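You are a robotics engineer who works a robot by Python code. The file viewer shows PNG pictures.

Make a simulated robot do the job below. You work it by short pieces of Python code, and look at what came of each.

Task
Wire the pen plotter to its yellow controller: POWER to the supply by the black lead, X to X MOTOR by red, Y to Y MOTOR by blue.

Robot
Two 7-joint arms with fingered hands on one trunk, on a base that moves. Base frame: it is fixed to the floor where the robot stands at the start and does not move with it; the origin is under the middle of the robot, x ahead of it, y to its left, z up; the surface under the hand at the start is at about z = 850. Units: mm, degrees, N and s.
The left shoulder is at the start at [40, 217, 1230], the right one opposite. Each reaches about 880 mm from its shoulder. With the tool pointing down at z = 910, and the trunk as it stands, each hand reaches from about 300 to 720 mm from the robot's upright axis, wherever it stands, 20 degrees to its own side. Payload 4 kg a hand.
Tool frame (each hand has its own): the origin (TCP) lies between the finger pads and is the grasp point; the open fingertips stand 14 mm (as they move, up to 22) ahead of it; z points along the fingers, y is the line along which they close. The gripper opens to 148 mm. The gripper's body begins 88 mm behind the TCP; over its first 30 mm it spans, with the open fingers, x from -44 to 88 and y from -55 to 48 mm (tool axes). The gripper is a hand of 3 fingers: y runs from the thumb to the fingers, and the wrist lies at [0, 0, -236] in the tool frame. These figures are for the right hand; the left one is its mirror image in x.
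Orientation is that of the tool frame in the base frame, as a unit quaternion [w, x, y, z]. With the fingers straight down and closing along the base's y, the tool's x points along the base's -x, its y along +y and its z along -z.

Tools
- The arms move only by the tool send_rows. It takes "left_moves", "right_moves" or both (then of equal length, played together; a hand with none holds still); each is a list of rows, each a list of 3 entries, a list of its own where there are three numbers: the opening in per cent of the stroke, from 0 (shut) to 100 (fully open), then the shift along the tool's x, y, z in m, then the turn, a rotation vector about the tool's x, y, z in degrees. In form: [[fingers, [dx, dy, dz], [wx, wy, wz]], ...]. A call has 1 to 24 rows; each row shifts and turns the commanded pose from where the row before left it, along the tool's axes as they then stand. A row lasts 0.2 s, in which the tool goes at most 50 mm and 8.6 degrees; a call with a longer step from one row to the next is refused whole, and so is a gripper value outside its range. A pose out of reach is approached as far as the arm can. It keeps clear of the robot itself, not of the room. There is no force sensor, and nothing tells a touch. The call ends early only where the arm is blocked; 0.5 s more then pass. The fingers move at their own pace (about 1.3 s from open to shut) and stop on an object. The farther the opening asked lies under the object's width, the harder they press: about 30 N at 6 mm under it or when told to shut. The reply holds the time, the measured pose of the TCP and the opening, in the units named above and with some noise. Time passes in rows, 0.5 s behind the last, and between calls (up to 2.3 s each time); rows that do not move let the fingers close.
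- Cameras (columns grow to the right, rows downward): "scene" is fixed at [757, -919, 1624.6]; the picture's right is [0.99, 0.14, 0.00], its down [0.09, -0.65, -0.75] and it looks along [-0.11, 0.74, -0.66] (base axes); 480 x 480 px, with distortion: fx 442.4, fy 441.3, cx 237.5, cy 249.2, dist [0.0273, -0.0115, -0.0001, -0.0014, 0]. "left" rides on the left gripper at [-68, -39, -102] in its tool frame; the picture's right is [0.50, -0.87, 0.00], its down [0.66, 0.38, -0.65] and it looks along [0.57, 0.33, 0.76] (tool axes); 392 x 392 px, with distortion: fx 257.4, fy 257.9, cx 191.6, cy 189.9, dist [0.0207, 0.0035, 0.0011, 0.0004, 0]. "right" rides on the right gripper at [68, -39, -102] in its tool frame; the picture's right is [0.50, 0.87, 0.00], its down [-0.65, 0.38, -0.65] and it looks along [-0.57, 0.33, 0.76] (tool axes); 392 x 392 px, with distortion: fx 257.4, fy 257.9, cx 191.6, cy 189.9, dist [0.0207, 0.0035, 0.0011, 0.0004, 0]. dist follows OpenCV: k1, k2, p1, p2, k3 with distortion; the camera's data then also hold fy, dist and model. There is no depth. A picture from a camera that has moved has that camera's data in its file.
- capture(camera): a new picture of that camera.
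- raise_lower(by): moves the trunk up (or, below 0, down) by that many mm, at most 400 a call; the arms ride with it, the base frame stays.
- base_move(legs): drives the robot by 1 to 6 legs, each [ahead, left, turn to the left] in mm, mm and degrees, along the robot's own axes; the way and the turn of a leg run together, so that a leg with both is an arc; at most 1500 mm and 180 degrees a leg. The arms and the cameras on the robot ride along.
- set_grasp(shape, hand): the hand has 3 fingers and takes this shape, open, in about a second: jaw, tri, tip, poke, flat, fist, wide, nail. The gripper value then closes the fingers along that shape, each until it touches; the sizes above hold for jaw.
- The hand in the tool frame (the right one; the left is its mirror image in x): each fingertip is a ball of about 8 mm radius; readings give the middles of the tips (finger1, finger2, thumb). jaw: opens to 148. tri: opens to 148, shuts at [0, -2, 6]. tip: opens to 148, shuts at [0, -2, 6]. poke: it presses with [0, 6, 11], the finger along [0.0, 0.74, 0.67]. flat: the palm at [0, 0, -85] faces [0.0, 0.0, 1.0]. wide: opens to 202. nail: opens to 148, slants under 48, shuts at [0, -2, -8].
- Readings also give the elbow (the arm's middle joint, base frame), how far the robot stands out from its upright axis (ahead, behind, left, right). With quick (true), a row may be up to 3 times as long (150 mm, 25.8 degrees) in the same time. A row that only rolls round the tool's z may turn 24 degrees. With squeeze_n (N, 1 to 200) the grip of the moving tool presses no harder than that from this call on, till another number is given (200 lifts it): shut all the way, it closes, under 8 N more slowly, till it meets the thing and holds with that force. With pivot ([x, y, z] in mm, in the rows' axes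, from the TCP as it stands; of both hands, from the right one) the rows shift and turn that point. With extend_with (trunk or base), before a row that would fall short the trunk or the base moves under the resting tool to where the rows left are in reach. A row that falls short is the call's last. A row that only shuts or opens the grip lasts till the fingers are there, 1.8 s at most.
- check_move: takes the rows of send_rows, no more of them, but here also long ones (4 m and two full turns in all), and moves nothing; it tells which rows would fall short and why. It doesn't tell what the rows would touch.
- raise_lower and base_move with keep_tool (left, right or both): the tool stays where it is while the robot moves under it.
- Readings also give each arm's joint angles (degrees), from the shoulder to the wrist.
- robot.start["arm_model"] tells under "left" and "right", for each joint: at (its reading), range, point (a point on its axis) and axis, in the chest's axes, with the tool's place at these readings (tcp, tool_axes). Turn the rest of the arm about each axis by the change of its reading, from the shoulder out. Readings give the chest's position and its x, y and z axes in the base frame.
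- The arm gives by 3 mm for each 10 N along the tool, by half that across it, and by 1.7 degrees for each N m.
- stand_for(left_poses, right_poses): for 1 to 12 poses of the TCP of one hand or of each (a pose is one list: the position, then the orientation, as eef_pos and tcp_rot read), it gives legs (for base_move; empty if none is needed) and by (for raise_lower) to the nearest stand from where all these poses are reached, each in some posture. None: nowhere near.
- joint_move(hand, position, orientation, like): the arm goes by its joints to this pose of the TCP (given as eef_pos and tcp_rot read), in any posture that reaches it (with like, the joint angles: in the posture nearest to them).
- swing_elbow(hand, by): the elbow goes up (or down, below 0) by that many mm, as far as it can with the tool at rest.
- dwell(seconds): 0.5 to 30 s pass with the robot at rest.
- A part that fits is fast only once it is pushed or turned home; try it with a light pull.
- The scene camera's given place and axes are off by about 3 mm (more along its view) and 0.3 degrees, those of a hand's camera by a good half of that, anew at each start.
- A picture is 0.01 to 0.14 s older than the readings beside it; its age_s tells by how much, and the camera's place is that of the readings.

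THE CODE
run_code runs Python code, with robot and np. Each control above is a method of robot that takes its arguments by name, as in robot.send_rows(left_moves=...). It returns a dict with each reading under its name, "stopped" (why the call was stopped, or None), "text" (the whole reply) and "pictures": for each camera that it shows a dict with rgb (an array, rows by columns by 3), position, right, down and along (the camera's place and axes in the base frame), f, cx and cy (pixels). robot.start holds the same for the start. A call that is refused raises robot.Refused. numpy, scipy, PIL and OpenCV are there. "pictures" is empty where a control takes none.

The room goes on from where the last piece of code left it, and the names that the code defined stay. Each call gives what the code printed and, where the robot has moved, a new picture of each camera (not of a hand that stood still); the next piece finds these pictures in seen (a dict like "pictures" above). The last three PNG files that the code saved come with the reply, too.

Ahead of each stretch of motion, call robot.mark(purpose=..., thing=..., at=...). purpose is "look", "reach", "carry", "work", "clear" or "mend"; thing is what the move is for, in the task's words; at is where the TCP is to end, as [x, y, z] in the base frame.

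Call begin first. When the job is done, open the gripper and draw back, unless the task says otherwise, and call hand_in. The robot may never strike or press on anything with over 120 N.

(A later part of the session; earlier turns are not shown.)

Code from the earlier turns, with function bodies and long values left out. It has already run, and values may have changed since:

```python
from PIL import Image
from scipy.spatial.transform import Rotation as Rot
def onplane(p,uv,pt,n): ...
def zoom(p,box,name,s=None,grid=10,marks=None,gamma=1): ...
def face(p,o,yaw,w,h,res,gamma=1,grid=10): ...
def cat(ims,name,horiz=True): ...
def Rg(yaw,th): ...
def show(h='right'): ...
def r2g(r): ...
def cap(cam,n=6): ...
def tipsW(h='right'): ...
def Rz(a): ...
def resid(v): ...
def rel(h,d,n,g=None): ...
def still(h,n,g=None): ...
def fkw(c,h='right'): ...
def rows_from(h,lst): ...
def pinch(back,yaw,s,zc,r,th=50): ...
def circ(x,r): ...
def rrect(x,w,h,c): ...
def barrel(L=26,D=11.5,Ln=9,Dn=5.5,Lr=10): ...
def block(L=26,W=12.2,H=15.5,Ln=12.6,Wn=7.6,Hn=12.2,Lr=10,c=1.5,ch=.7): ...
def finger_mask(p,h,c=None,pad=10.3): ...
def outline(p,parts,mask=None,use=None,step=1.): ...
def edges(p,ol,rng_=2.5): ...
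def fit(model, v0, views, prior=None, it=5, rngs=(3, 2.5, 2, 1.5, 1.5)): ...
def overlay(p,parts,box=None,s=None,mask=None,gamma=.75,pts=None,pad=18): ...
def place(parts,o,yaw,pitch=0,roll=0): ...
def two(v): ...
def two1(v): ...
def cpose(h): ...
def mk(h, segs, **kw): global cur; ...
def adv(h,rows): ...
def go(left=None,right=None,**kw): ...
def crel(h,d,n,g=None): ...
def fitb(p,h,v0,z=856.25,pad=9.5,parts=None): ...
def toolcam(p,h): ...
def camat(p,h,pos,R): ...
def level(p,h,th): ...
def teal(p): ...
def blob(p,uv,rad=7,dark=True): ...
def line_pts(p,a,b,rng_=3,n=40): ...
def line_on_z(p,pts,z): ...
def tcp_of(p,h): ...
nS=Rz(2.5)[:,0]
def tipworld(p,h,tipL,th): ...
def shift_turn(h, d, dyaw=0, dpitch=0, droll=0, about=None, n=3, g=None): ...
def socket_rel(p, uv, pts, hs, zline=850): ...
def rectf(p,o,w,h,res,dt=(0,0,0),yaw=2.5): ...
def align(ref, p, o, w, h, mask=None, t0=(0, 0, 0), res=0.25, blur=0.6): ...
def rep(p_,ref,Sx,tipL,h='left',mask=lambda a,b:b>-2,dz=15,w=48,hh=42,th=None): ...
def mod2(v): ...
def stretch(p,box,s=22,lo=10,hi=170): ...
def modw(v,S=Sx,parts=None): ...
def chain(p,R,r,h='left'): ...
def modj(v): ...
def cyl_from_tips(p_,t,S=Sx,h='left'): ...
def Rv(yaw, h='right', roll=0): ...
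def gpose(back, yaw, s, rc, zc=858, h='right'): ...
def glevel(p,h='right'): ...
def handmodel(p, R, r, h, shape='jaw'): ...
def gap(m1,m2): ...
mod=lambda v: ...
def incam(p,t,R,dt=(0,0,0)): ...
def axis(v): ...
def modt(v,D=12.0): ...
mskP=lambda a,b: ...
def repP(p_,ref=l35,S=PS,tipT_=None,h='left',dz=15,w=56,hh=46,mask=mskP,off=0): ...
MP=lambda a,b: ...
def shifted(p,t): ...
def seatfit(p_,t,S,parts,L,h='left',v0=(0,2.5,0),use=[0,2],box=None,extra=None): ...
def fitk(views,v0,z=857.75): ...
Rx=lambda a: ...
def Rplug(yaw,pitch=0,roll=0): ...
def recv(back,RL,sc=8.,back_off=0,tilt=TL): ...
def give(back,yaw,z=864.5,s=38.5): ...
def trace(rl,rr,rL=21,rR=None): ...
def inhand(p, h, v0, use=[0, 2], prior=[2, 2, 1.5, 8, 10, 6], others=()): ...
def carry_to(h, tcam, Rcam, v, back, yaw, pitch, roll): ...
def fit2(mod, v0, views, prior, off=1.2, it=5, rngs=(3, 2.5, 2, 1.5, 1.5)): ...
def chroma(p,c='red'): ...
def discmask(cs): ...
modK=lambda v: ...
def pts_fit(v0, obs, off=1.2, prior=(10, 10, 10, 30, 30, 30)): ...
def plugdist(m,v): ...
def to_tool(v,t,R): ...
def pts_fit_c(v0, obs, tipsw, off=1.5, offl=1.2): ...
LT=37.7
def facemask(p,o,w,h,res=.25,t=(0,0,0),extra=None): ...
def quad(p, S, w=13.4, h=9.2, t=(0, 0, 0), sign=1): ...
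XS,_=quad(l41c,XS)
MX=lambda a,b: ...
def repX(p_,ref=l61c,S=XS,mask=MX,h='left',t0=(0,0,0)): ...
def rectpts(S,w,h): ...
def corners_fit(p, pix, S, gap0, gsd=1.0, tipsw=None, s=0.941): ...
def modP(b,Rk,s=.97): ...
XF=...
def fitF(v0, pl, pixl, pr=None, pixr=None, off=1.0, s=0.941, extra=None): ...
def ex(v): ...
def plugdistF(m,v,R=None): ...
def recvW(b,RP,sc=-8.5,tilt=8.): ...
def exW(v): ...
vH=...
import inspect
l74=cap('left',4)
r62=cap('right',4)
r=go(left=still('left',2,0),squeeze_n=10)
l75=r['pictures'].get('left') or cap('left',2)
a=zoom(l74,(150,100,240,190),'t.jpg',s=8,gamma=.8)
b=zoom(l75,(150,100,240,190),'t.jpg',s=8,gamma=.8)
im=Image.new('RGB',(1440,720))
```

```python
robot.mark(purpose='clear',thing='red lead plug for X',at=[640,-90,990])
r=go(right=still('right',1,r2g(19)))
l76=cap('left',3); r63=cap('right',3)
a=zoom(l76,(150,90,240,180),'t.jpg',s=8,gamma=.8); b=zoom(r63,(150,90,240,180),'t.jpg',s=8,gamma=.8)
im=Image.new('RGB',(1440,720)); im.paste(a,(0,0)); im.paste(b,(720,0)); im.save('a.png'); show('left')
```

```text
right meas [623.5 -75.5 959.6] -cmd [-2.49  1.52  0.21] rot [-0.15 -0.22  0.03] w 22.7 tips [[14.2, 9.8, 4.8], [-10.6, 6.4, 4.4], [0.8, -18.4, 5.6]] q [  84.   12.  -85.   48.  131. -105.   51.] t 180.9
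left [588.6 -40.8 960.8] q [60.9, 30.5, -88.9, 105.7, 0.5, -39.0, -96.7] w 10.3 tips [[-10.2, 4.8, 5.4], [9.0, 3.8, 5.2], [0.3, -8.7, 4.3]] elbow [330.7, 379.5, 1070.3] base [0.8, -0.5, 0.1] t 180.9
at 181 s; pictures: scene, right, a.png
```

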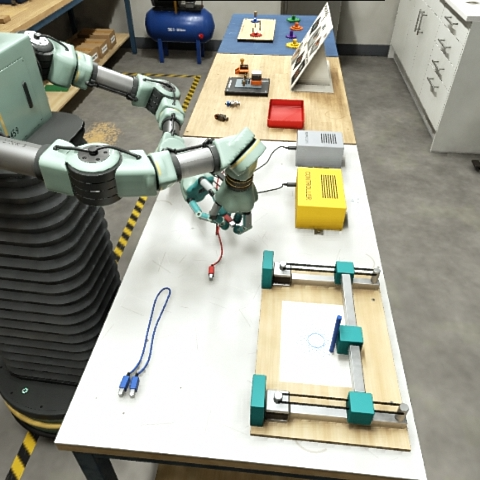

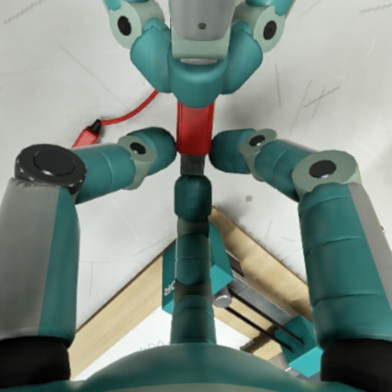

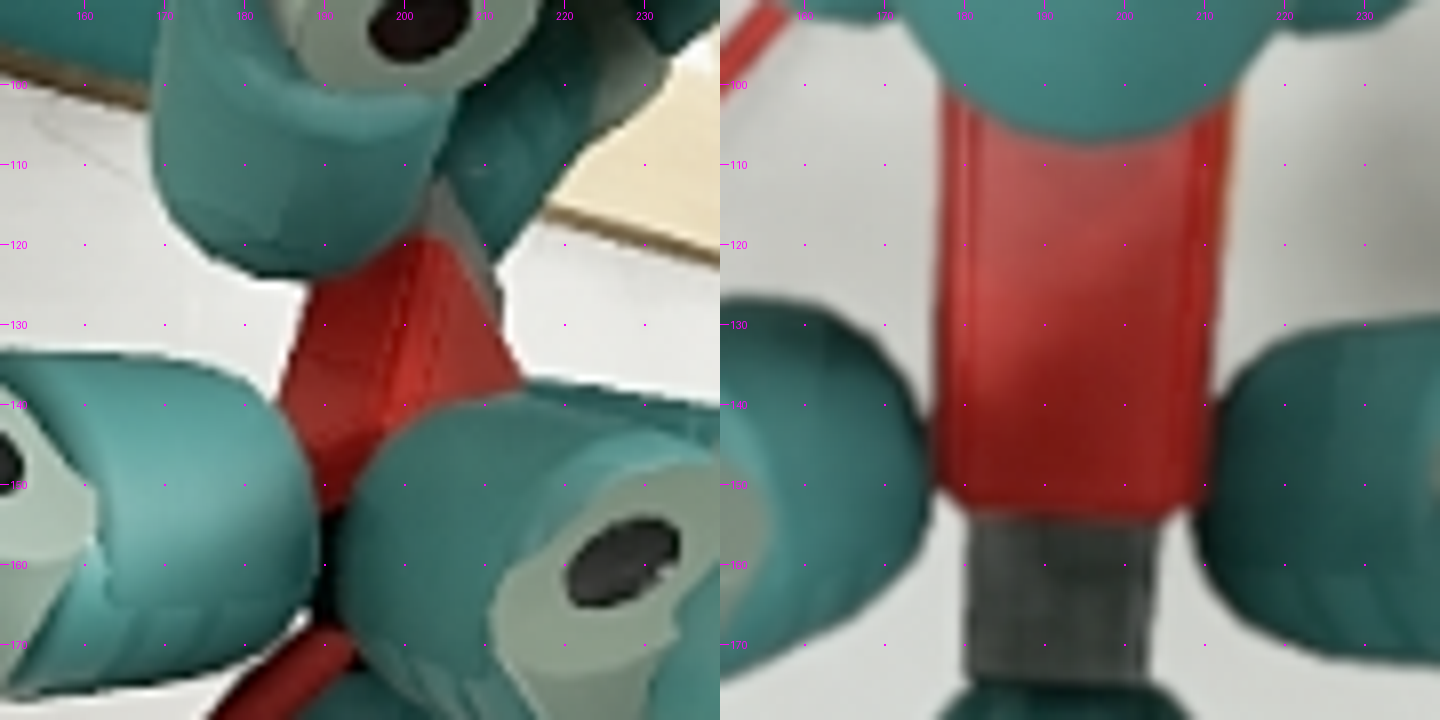

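```python
f=Rz(-43)[:,0]; p,R=cpose('right')
rows=mk('right',[[(p+f*7+[0,0,8],R,r2g(22)),(p+f*16+[0,0,30],R,r2g(24))]],n=3,ease=False)
print(rows)
r=go(right=rows)
l77=cap('left',4); r64=cap('right',4)
a=zoom(l77,(160,95,240,175),'a.png',s=12,gamma=.8); b=zoom(r64,(140,100,250,210),'b.png',s=9,gamma=.8); show('left')
```

```text
[[19.014029557657732, [-0.0040020047880548896, 0.0032531436018984976, -0.010191590566317061], [0.0, 0.0, 0.0]], [20.317825589639675, [-0.0017946787853443057, 0.0020888758377940403, -0.010945061862703205], [0.0, 0.0, 0.0]], [21.62162162162162, [4.248424830315991e-06, 0.0011569005704720207, -0.011729922289850384], [0.0, 0.0, 0.0]]]
right meas [638.3 -85.9 987.6] -cmd [ 0.6   2.03 -1.79] rot [-0.08 -0.13  0.04] w 31.1 tips [[20.0, 12.5, 6.4], [-20.8, 11.6, 6.8], [0.9, -24.3, 5.5]] q [  87.   11.  -84.   41.  134. -110.   49.] t 182.0
left [588.5 -40.7 960.7] q [60.9, 30.5, -88.9, 105.7, 0.5, -39.0, -96.7] w 10.3 tips [[-10.2, 4.8, 5.4], [9.0, 3.8, 5.2], [0.3, -8.7, 4.3]] elbow [330.7, 379.5, 1070.3] base [0.8, -0.5, 0.1] t 182.0
at 182 s; pictures: scene, right, a.png, b.png
```

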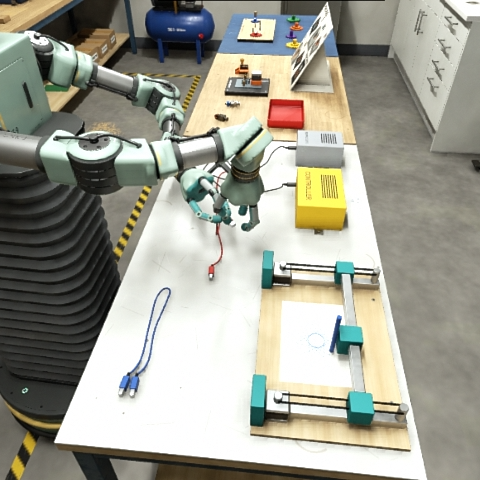

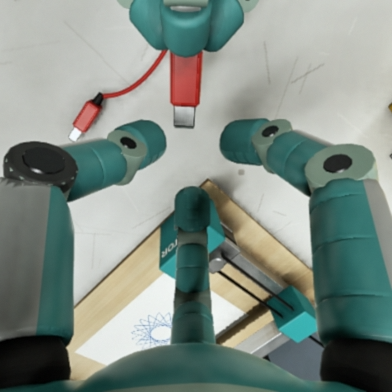

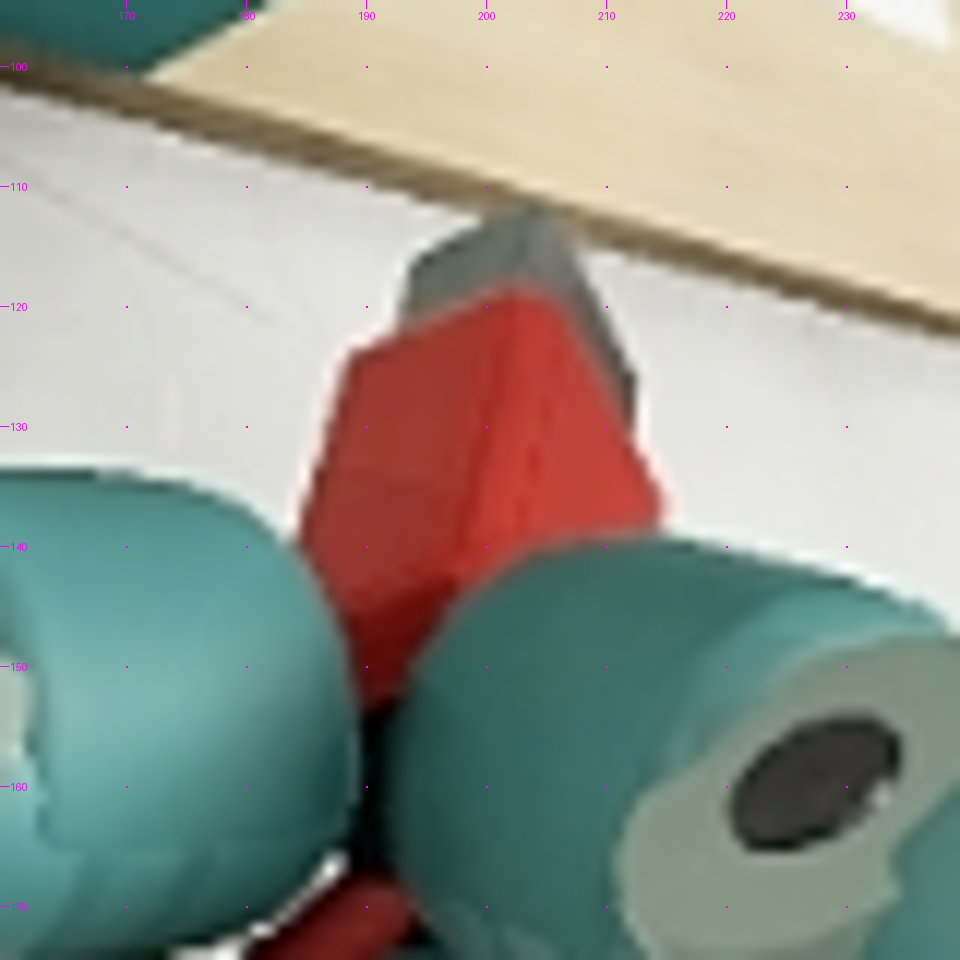

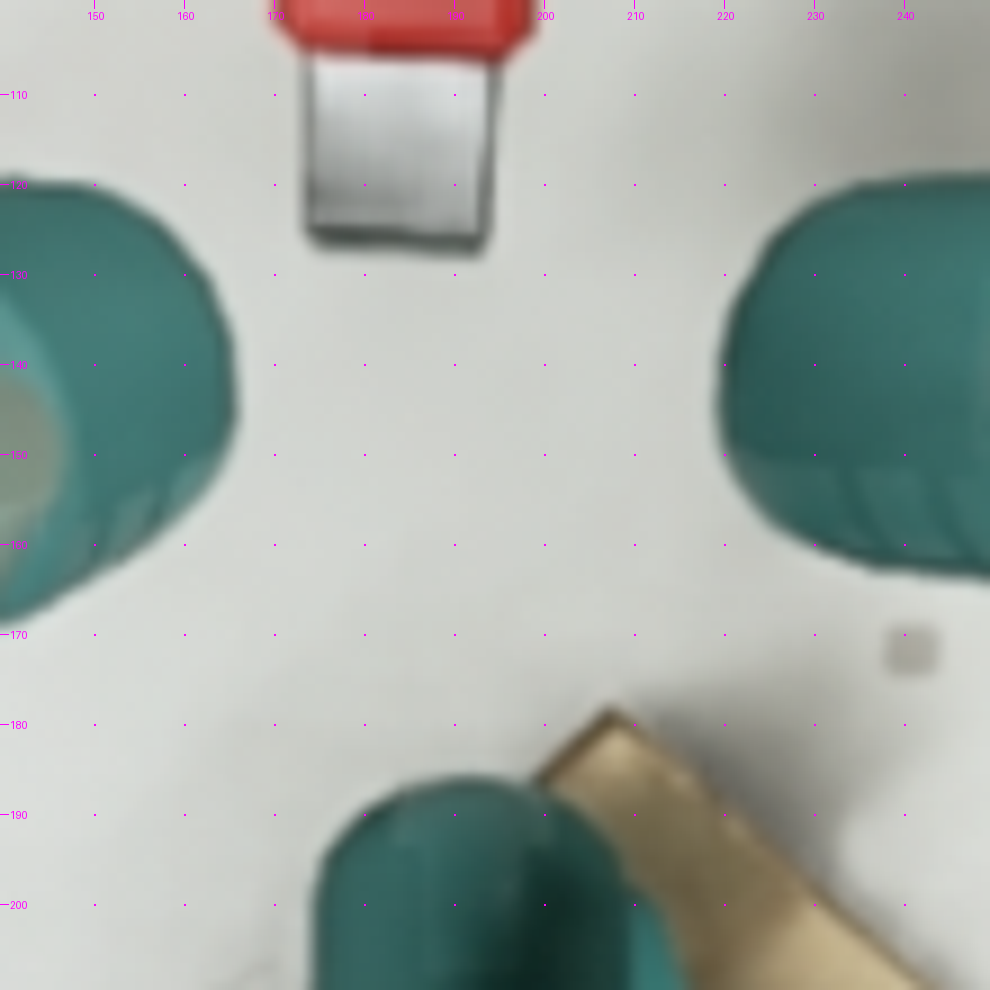

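```python
pixl={'fTL':(202.8,117.9),'fBL':(188.4,123.8),'fTR':(215,136.6),'nTL':(204.5,111.2),'nBL':(193.7,116.6),'nTR':(212.6,126.2),'bTL':(198.3,142.4)}
pixr={'nTL':(193.9,125.6),'nTR':(173.4,124.8)}
v,tr=fitF(vH,l77,pixl,r64,pixr,off=1.2)
tL,RLc=tcp_of(l77,'left')
bT,MT=to_tool(v,tL,RLc)
a=overlay(l77,modP(v[:3],Rplug(*v[3:6]),.941*1.03),box=(160,95,240,175),s=10); b=overlay(shifted(r64,tr),modP(v[:3],Rplug(*v[3:6]),.941*1.03),box=(145,45,235,135),s=9)
im=Image.new('RGB',(1610,810)); im.paste(a,(0,0)); im.paste(b,(800,0)); im.save('a.png')
```

```text
plug [598.43 -48.71 959.53 -45.02  -6.26   3.78  -0.11   0.28  -0.1 ] sd [0.47 1.3  0.82 0.7  0.73 1.39] res [ 1.2 -0.1 -0.4  1.6 -0.7 -0.3 -0.8  0.3  1.1 -1.1 -0.2 -0.1 -0.1 -0.3
 -0.2 -0.2  0.3  0.  -0.1  0.2 -0.1]
back [-0.91 -3.12 13.45] tip [-0.45 -9.15 50.66] yaw,pitch,roll with the hand at Rg(0,76) [-0.7  -4.8  89.45]
at 182 s; pictures: a.png
```

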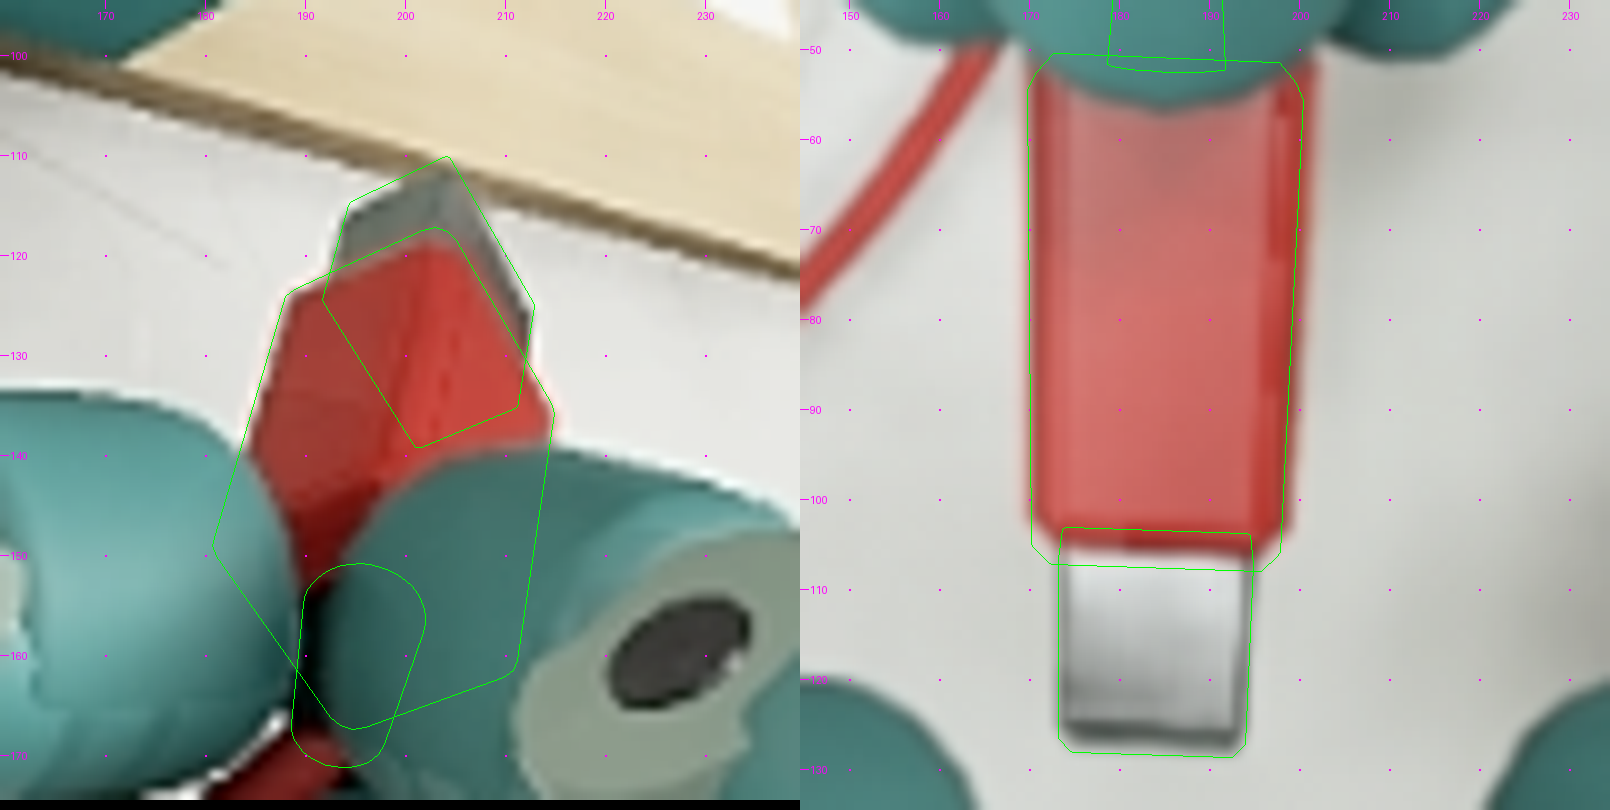

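```python
vH=v; tipT=bT+LT*MT[:,0]; print(tipT)
pX,RX=carry_to('left',tL,RLc,v,XS-(LT+8)*nS,2.5,0,0)
print(pX,RX,Rot.from_matrix(RX@Rg(2.5,81).T).as_rotvec()*57.3)
m=handmodel(pX,RX,10.5,'left'); i=(m[0][:,2]-m[1]).argmin(); print('lowest',m[2][i],(m[0][:,2]-m[1])[i])
p0,R0=cpose('left')
pm,Rm=carry_to('left',tL,RLc,v,XS-(LT+55)*nS+[0,-25,22],-5,-2,0)
rows=mk('left',[[(pm,Rm,0),(pX,RX,0)]],n=14)
for r_ in rows: print(np.round(np.array(r_[1])*1000,1),np.round(r_[2],1))
print(robot.check_move(left_moves=rows)['text'])
trace(rows,still('right',len(rows)))
```

```text
[-0.45 -9.15 50.66]
[712.42 165.92 888.13] [[ 0.05 -0.16  0.99]
 [-1.    0.01  0.05]
 [-0.01 -0.99 -0.16]] [0.82 0.2  0.56]
lowest f22 861.3258722718765
[-8.4  3.8 -7.4] [ 0.1 -1.9 -0.6]
[-17.6   7.5 -12.4] [ 0.2 -3.7 -1.2]
[-18.6   7.2  -8.9] [ 0.2 -3.7 -1.2]
[-19.2   6.9  -5.6] [ 0.2 -3.7 -1.2]
[-19.3   6.5  -2.4] [ 0.2 -3.7 -1.2]
[-19.1   6.2   0.5] [ 0.2 -3.7 -1.2]
[-18.4   5.8   3.2] [ 0.2 -3.7 -1.2]
[-17.5   5.5   5.6] [ 0.2 -3.7 -1.2]
[-16.3   5.2   7.7] [ 0.2 -3.7 -1.2]
[-15.    5.    9.4] [ 0.2 -3.7 -1.2]
[-13.4   4.7  10.9] [ 0.3 -3.6 -1.1]
[-11.6   5.   16.2] [ 0.7 -2.8 -0.5]
[-9.4  5.6 20.8] [ 0.7 -2.8 -0.5]
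[-3.8  3.  10.9] [ 0.4 -1.4 -0.3]
every row is in reach
left fingertips at the last pose, as now bent (base frame): [[717.0, 176.0, 882.0], [718.0, 157.0, 883.0], [718.0, 166.0, 896.0]]
[588. -29. 959.] [638. -88. 989.] [(('th0', 'f10'), np.float64(40.4))] low 933.0 969.0
[590.  -7. 957.] [638. -88. 989.] [(('th0', 'f10'), np.float64(53.2))] low 931.0 969.0
[594.  14. 953.] [638. -88. 989.] [(('th0', 'f10'), np.float64(68.7))] low 927.0 969.0
[599.  34. 949.] [638. -88. 989.] [(('th0', 'f10'), np.float64(84.9))] low 923.0 969.0
[606.  53. 945.] [638. -88. 989.] [(('th0', 'f10'), np.float64(101.1))] low 919.0 969.0
[614.  71. 940.] [638. -88. 989.] [(('th0', 'f11'), np.float64(117.3))] low 914.0 969.0
[624.  87. 934.] [638. -88. 989.] [(('th0', 'f11'), np.float64(132.9))] low 908.0 969.0
[634. 103. 929.] [638. -88. 989.] [(('th1', 'f10'), np.float64(147.8))] low 902.0 969.0
[644. 117. 923.] [638. -88. 989.] [(('f22', 'f10'), np.float64(158.7))] low 896.0 969.0
[655. 130. 916.] [638. -88. 989.] [(('f22', 'f10'), np.float64(167.0))] low 890.0 969.0
[667. 142. 910.] [638. -88. 989.] [(('f22', 'f10'), np.float64(175.9))] low 884.0 969.0
[683. 153. 902.] [638. -88. 989.] [(('f22', 'f10'), np.float64(186.4))] low 875.0 969.0
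[702. 162. 893.] [638. -88. 989.] [(('pal', 'f10'), np.float64(190.0))] low 866.0 969.0
[712. 166. 888.] [638. -88. 989.] [(('pal', 'f10'), np.float64(191.6))] low 861.0 969.0
at 182 s; pictures: scene
```

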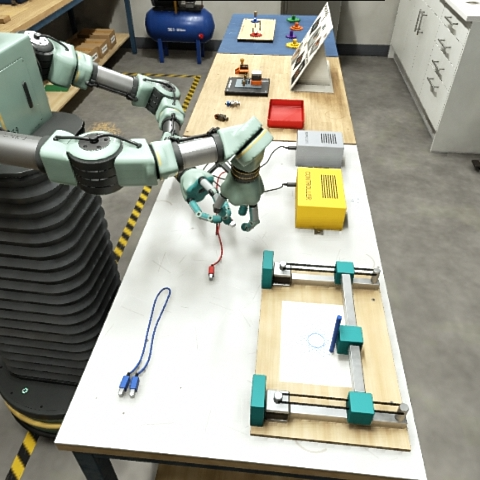

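```python
robot.mark(purpose='carry',thing='red lead plug to X',at=[float(x) for x in pX])
r=go(left=rows,squeeze_n=10)
l78=cap('left',6)
t,o=repX(l78)
a=zoom(l77,(160,95,240,175),'t.jpg',s=10,gamma=.8); b=zoom(l78,(160,95,240,175),'t.jpg',s=10,gamma=.8)
im=Image.new('RGB',(1600,800)); im.paste(a,(0,0)); im.paste(b,(800,0)); im.save('a.png')
```

```text
left meas [712.4 166.2 886.1] -cmd [-0.02  0.28 -2.03] rot [-0.01  0.   -0.02] w 10.3 tips [[-10.2, 4.8, 5.4], [9.0, 3.8, 5.2], [0.3, -8.7, 4.3]] q [ 44.  25. -69.  80. -19. -62. -70.] t 185.2
shift [-1.41  1.   -0.05] 0.994 socket from the tip as held (in,left,up) [ 9.7  -1.81  1.91]
at 185 s; pictures: scene, left, a.png
```

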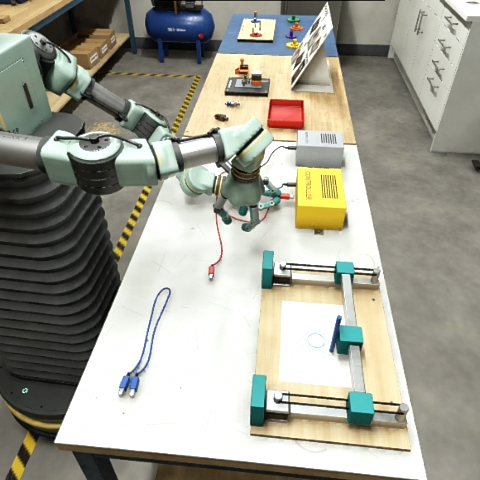

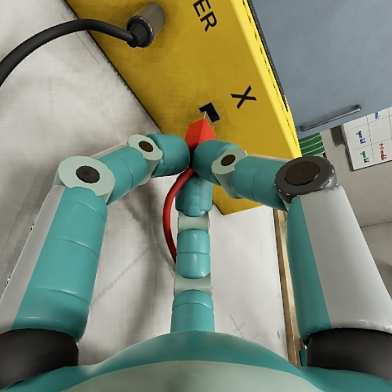

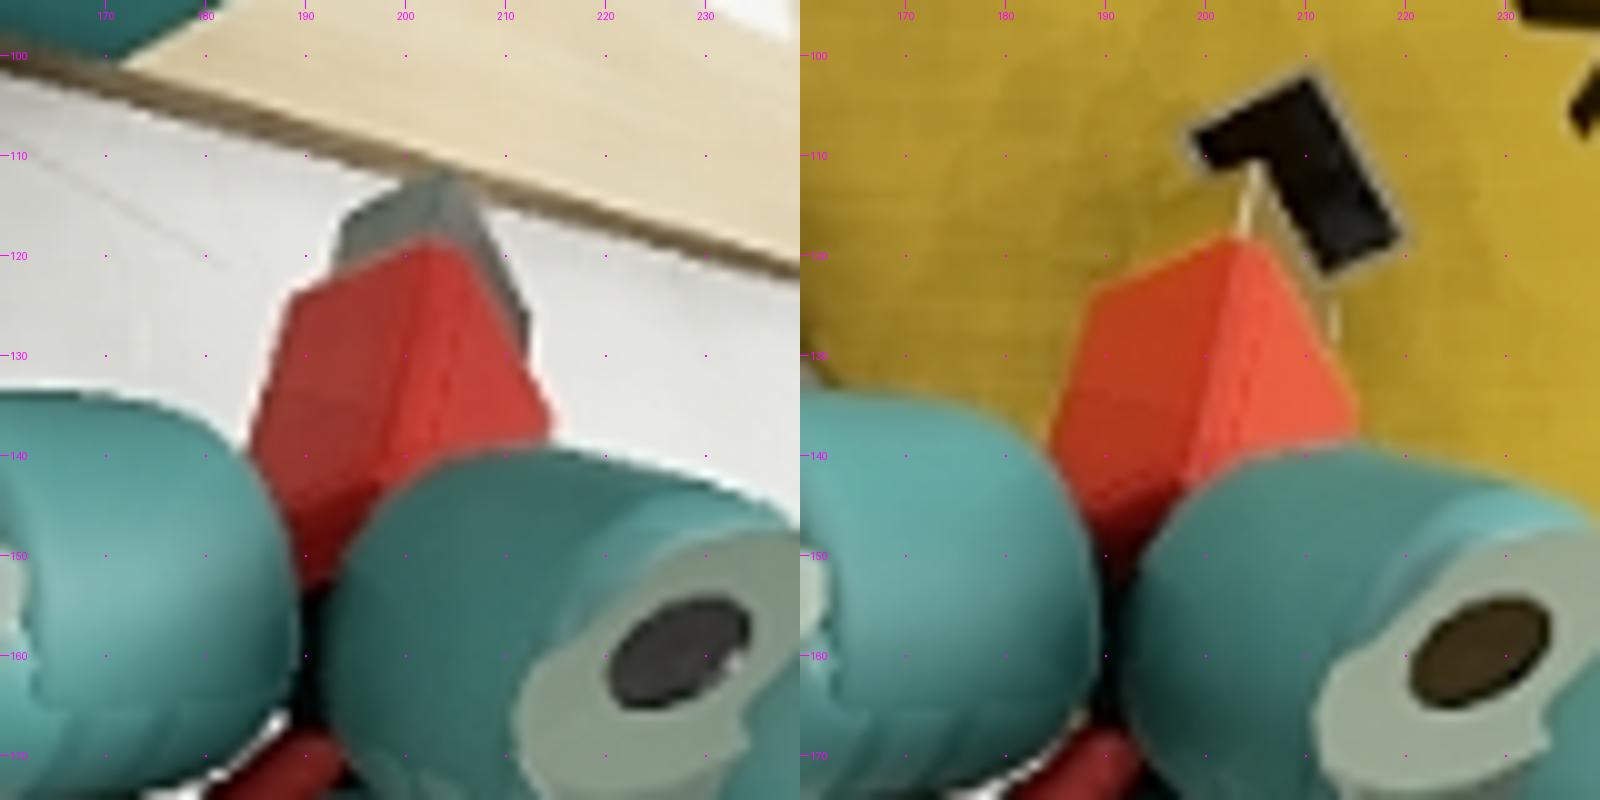

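```python
def nosechk(p,t,S,uv=(204.5,111.2)):
    q=shifted(p,t); X=onplane(q,uv,S,nS) if True else None
    return X
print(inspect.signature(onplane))
rows=shift_turn('left',[6.5,-1.6,1.2],n=2)
robot.mark(purpose='work',thing='red lead plug into X',at=[float(x) for x in cpose('left')[0]+21*nS])
r=go(left=rows)
l79=cap('left',6)
t,o=repX(l79)
a=face(shifted(l79,t),XS,2.5,36,30,.04,.8,grid=2); a.save('a.png')
zoom(l79,(175,100,225,150),'b.png',s=16,gamma=.8)
```

```text
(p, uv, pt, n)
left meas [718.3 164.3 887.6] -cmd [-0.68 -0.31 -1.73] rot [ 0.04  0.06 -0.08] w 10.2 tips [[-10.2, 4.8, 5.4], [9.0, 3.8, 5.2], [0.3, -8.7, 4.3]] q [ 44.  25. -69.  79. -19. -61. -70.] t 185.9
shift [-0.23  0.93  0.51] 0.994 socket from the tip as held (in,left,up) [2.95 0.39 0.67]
at 186 s; pictures: scene, left, a.png, b.png
```

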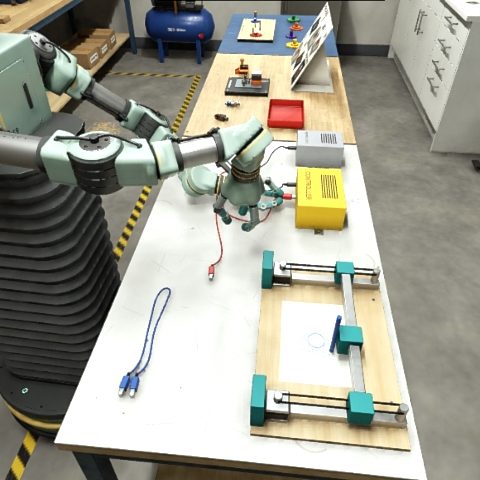

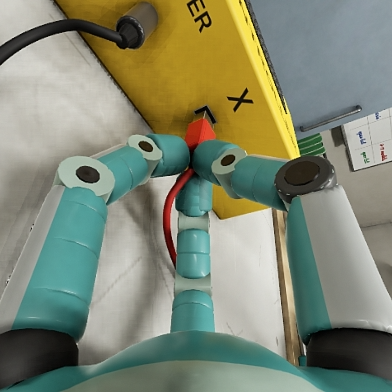

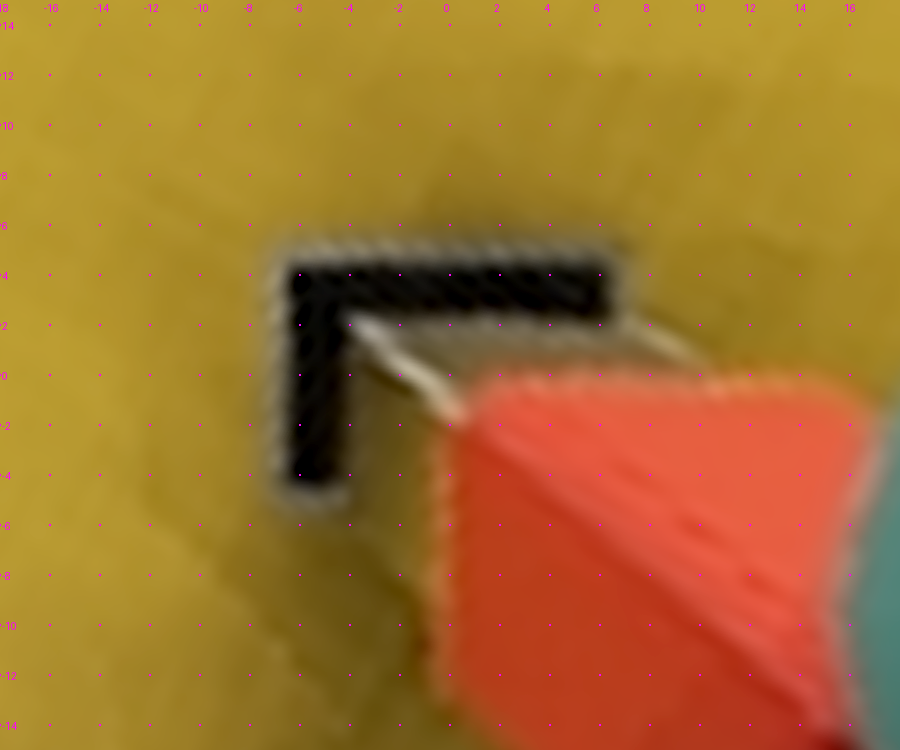

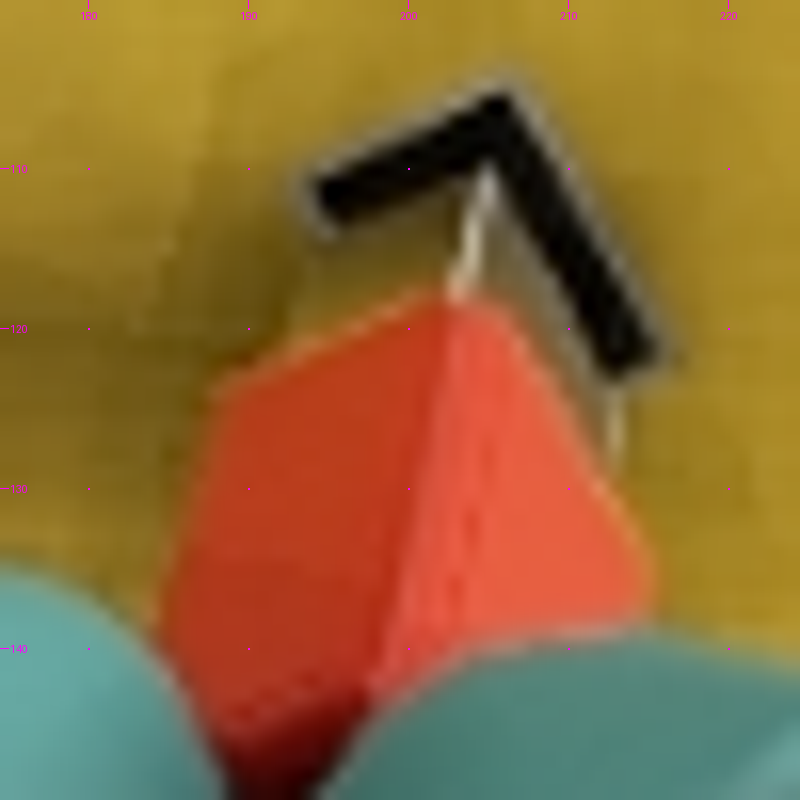

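```python
rows=shift_turn('left',[6.5,.2,.3],n=4)
r=go(left=rows)
l80=cap('left',5)
t,o=repX(l80)
a=face(shifted(l80,t),XS,2.5,36,30,.04,.8,grid=2); a.save('a.png')
a=zoom(l79,(175,100,225,175),'t.jpg',s=12,gamma=.8); b=zoom(l80,(175,100,225,175),'t.jpg',s=12,gamma=.8)
im=Image.new('RGB',(1200,900)); im.paste(a,(0,0)); im.paste(b,(600,0)); im.save('b.png')
```

```text
left meas [724.9 164.5 887. ] -cmd [-0.57 -0.59 -2.63] rot [ 0.06 -0.06  0.04] w 9.0 tips [[-10.2, 4.8, 5.4], [8.8, 5.1, 4.7], [0.3, -8.7, 4.3]] q [ 45.  24. -69.  77. -20. -60. -70.] t 187.1
shift [-0.27  1.69  0.51] 0.992 socket from the tip as held (in,left,up) [-2.72  0.13 -0.05]
at 187 s; pictures: scene, left, a.png, b.png
```

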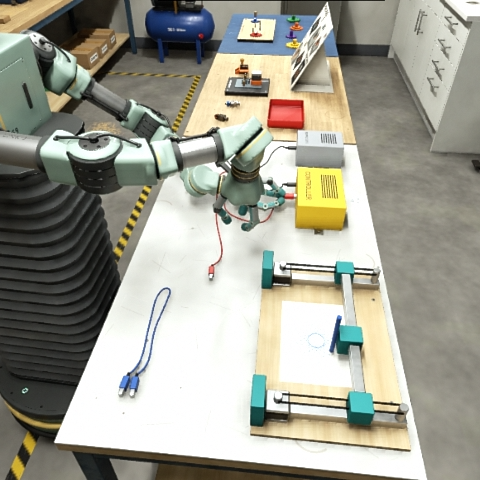

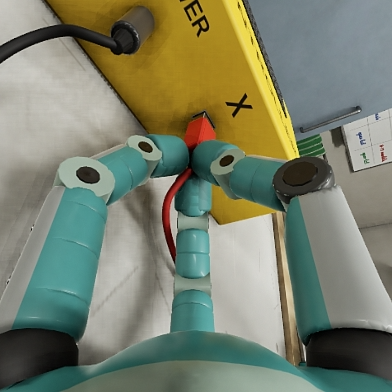

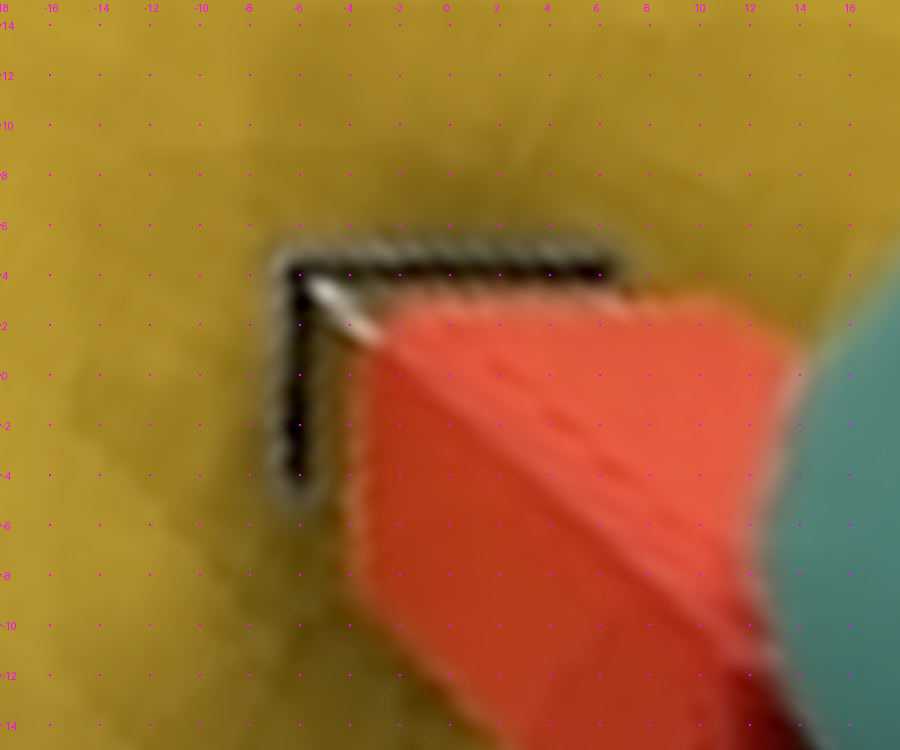

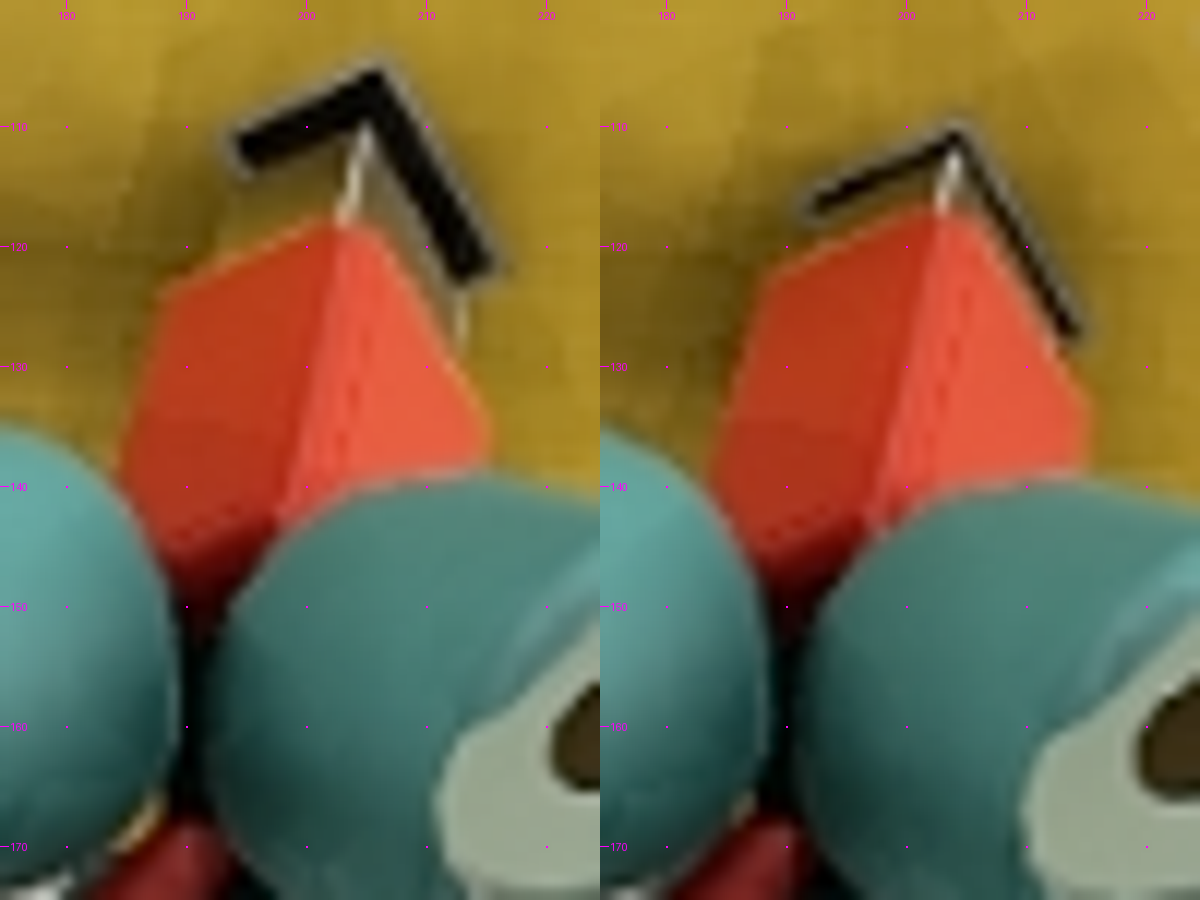

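```python
rows=shift_turn('left',[8,0,0],n=5)
r=go(left=rows)
l81=cap('left',4)
t,o=repX(l81,t0=t)
a=face(shifted(l81,t),XS,2.5,36,30,.04,.8,grid=2); a.save('a.png')
a=zoom(l80,(175,100,225,175),'t.jpg',s=12,gamma=.8); b=zoom(l81,(175,100,225,175),'t.jpg',s=12,gamma=.8)
im=Image.new('RGB',(1200,900)); im.paste(a,(0,0)); im.paste(b,(600,0)); im.save('b.png')
```

```text
left meas [727.1 164.9 888.3] -cmd [-6.36 -0.54 -1.33] rot [-0.02 -0.   -0.13] w 9.3 tips [[-9.5, 5.1, 5.2], [8.8, 5.1, 4.7], [0.0, -7.9, 3.0]] q [ 45.  24. -69.  76. -20. -59. -70.] t 188.5
shift [-1.15  0.76  1.3 ] 0.992 socket from the tip as held (in,left,up) [-5.84  0.39 -0.1 ]
at 189 s; pictures: scene, left, a.png, b.png
```

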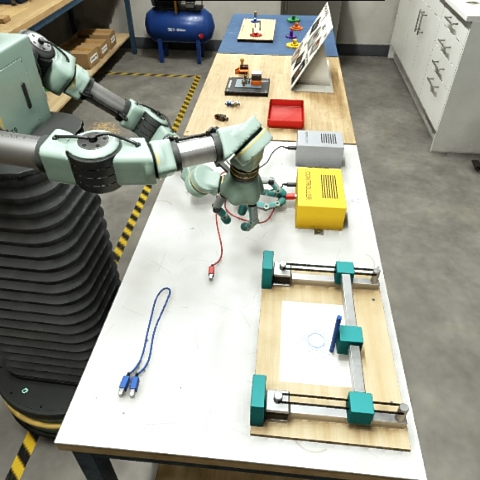

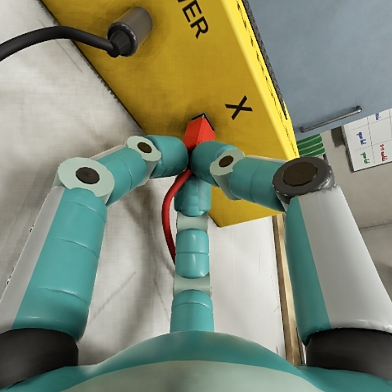

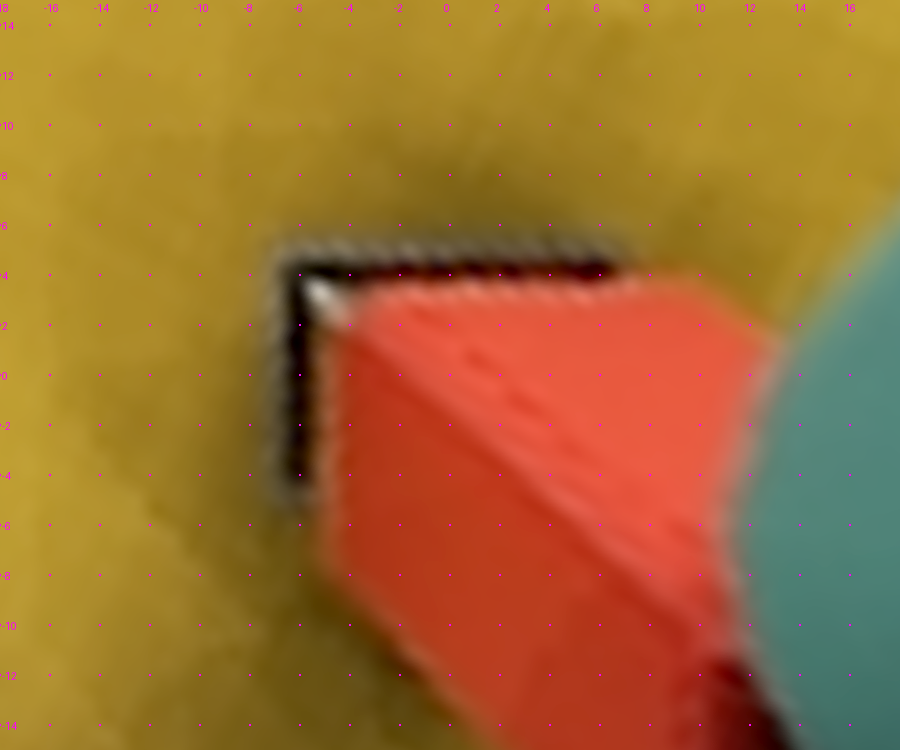

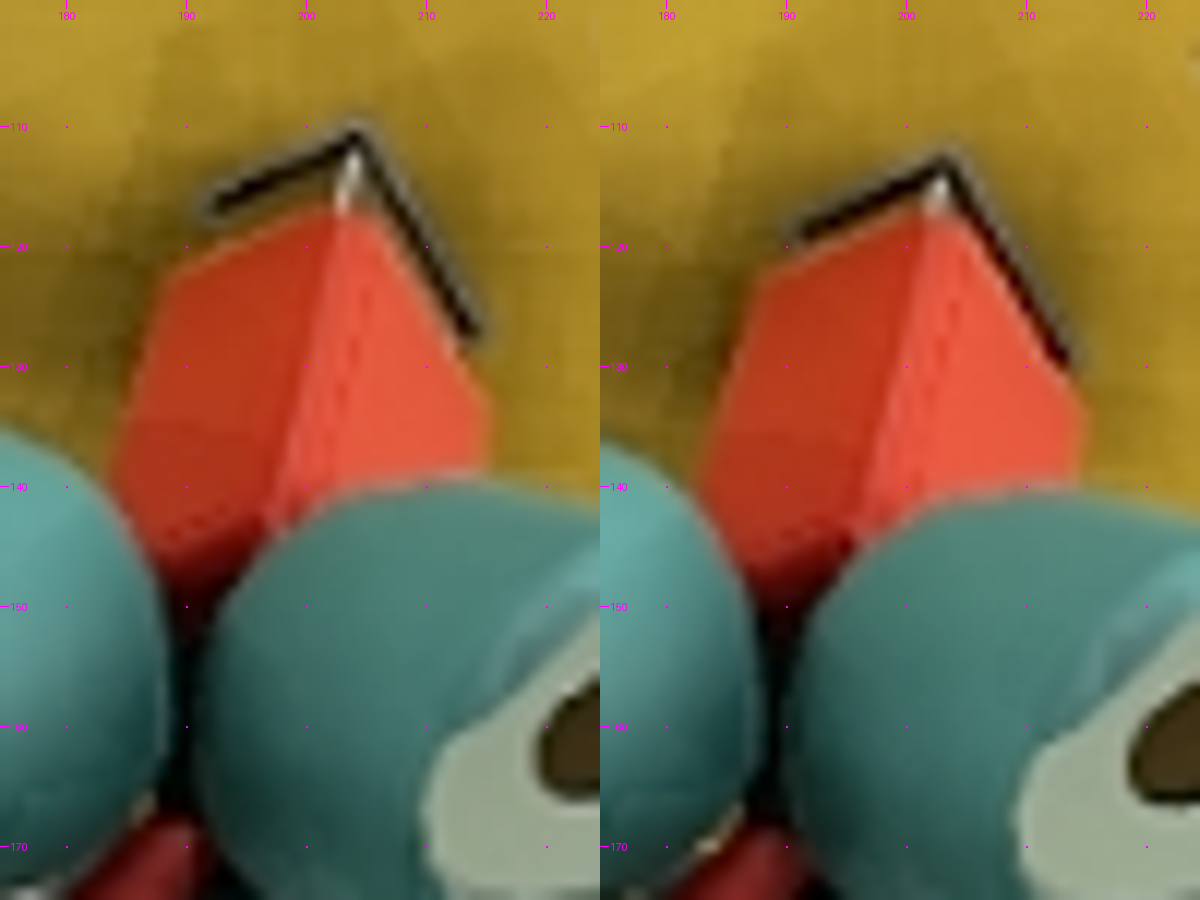

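```python
rows=shift_turn('left',[4,0,0],n=4)
r=go(left=rows)
l82=cap('left',4)
t,o=repX(l82,t0=t)
a=face(shifted(l82,t),XS,2.5,36,30,.04,.8,grid=2); a.save('a.png')
a=zoom(l81,(175,100,225,175),'t.jpg',s=12,gamma=.8); b=zoom(l82,(175,100,225,175),'t.jpg',s=12,gamma=.8)
im=Image.new('RGB',(1200,900)); im.paste(a,(0,0)); im.paste(b,(600,0)); im.save('b.png')
```

```text
left meas [731.7 165.5 888.8] -cmd [-5.76 -0.11 -0.83] rot [-0.01  0.   -0.02] w 9.8 tips [[-10.3, 5.9, 4.9], [8.8, 5.1, 4.7], [0.0, -7.9, 3.0]] q [ 46.  23. -69.  74. -20. -58. -70.] t 189.5
shift [-0.76  0.62  0.54] 0.989 socket from the tip as held (in,left,up) [-9.84  0.29 -0.39]
at 190 s; pictures: scene, left, a.png, b.png
```

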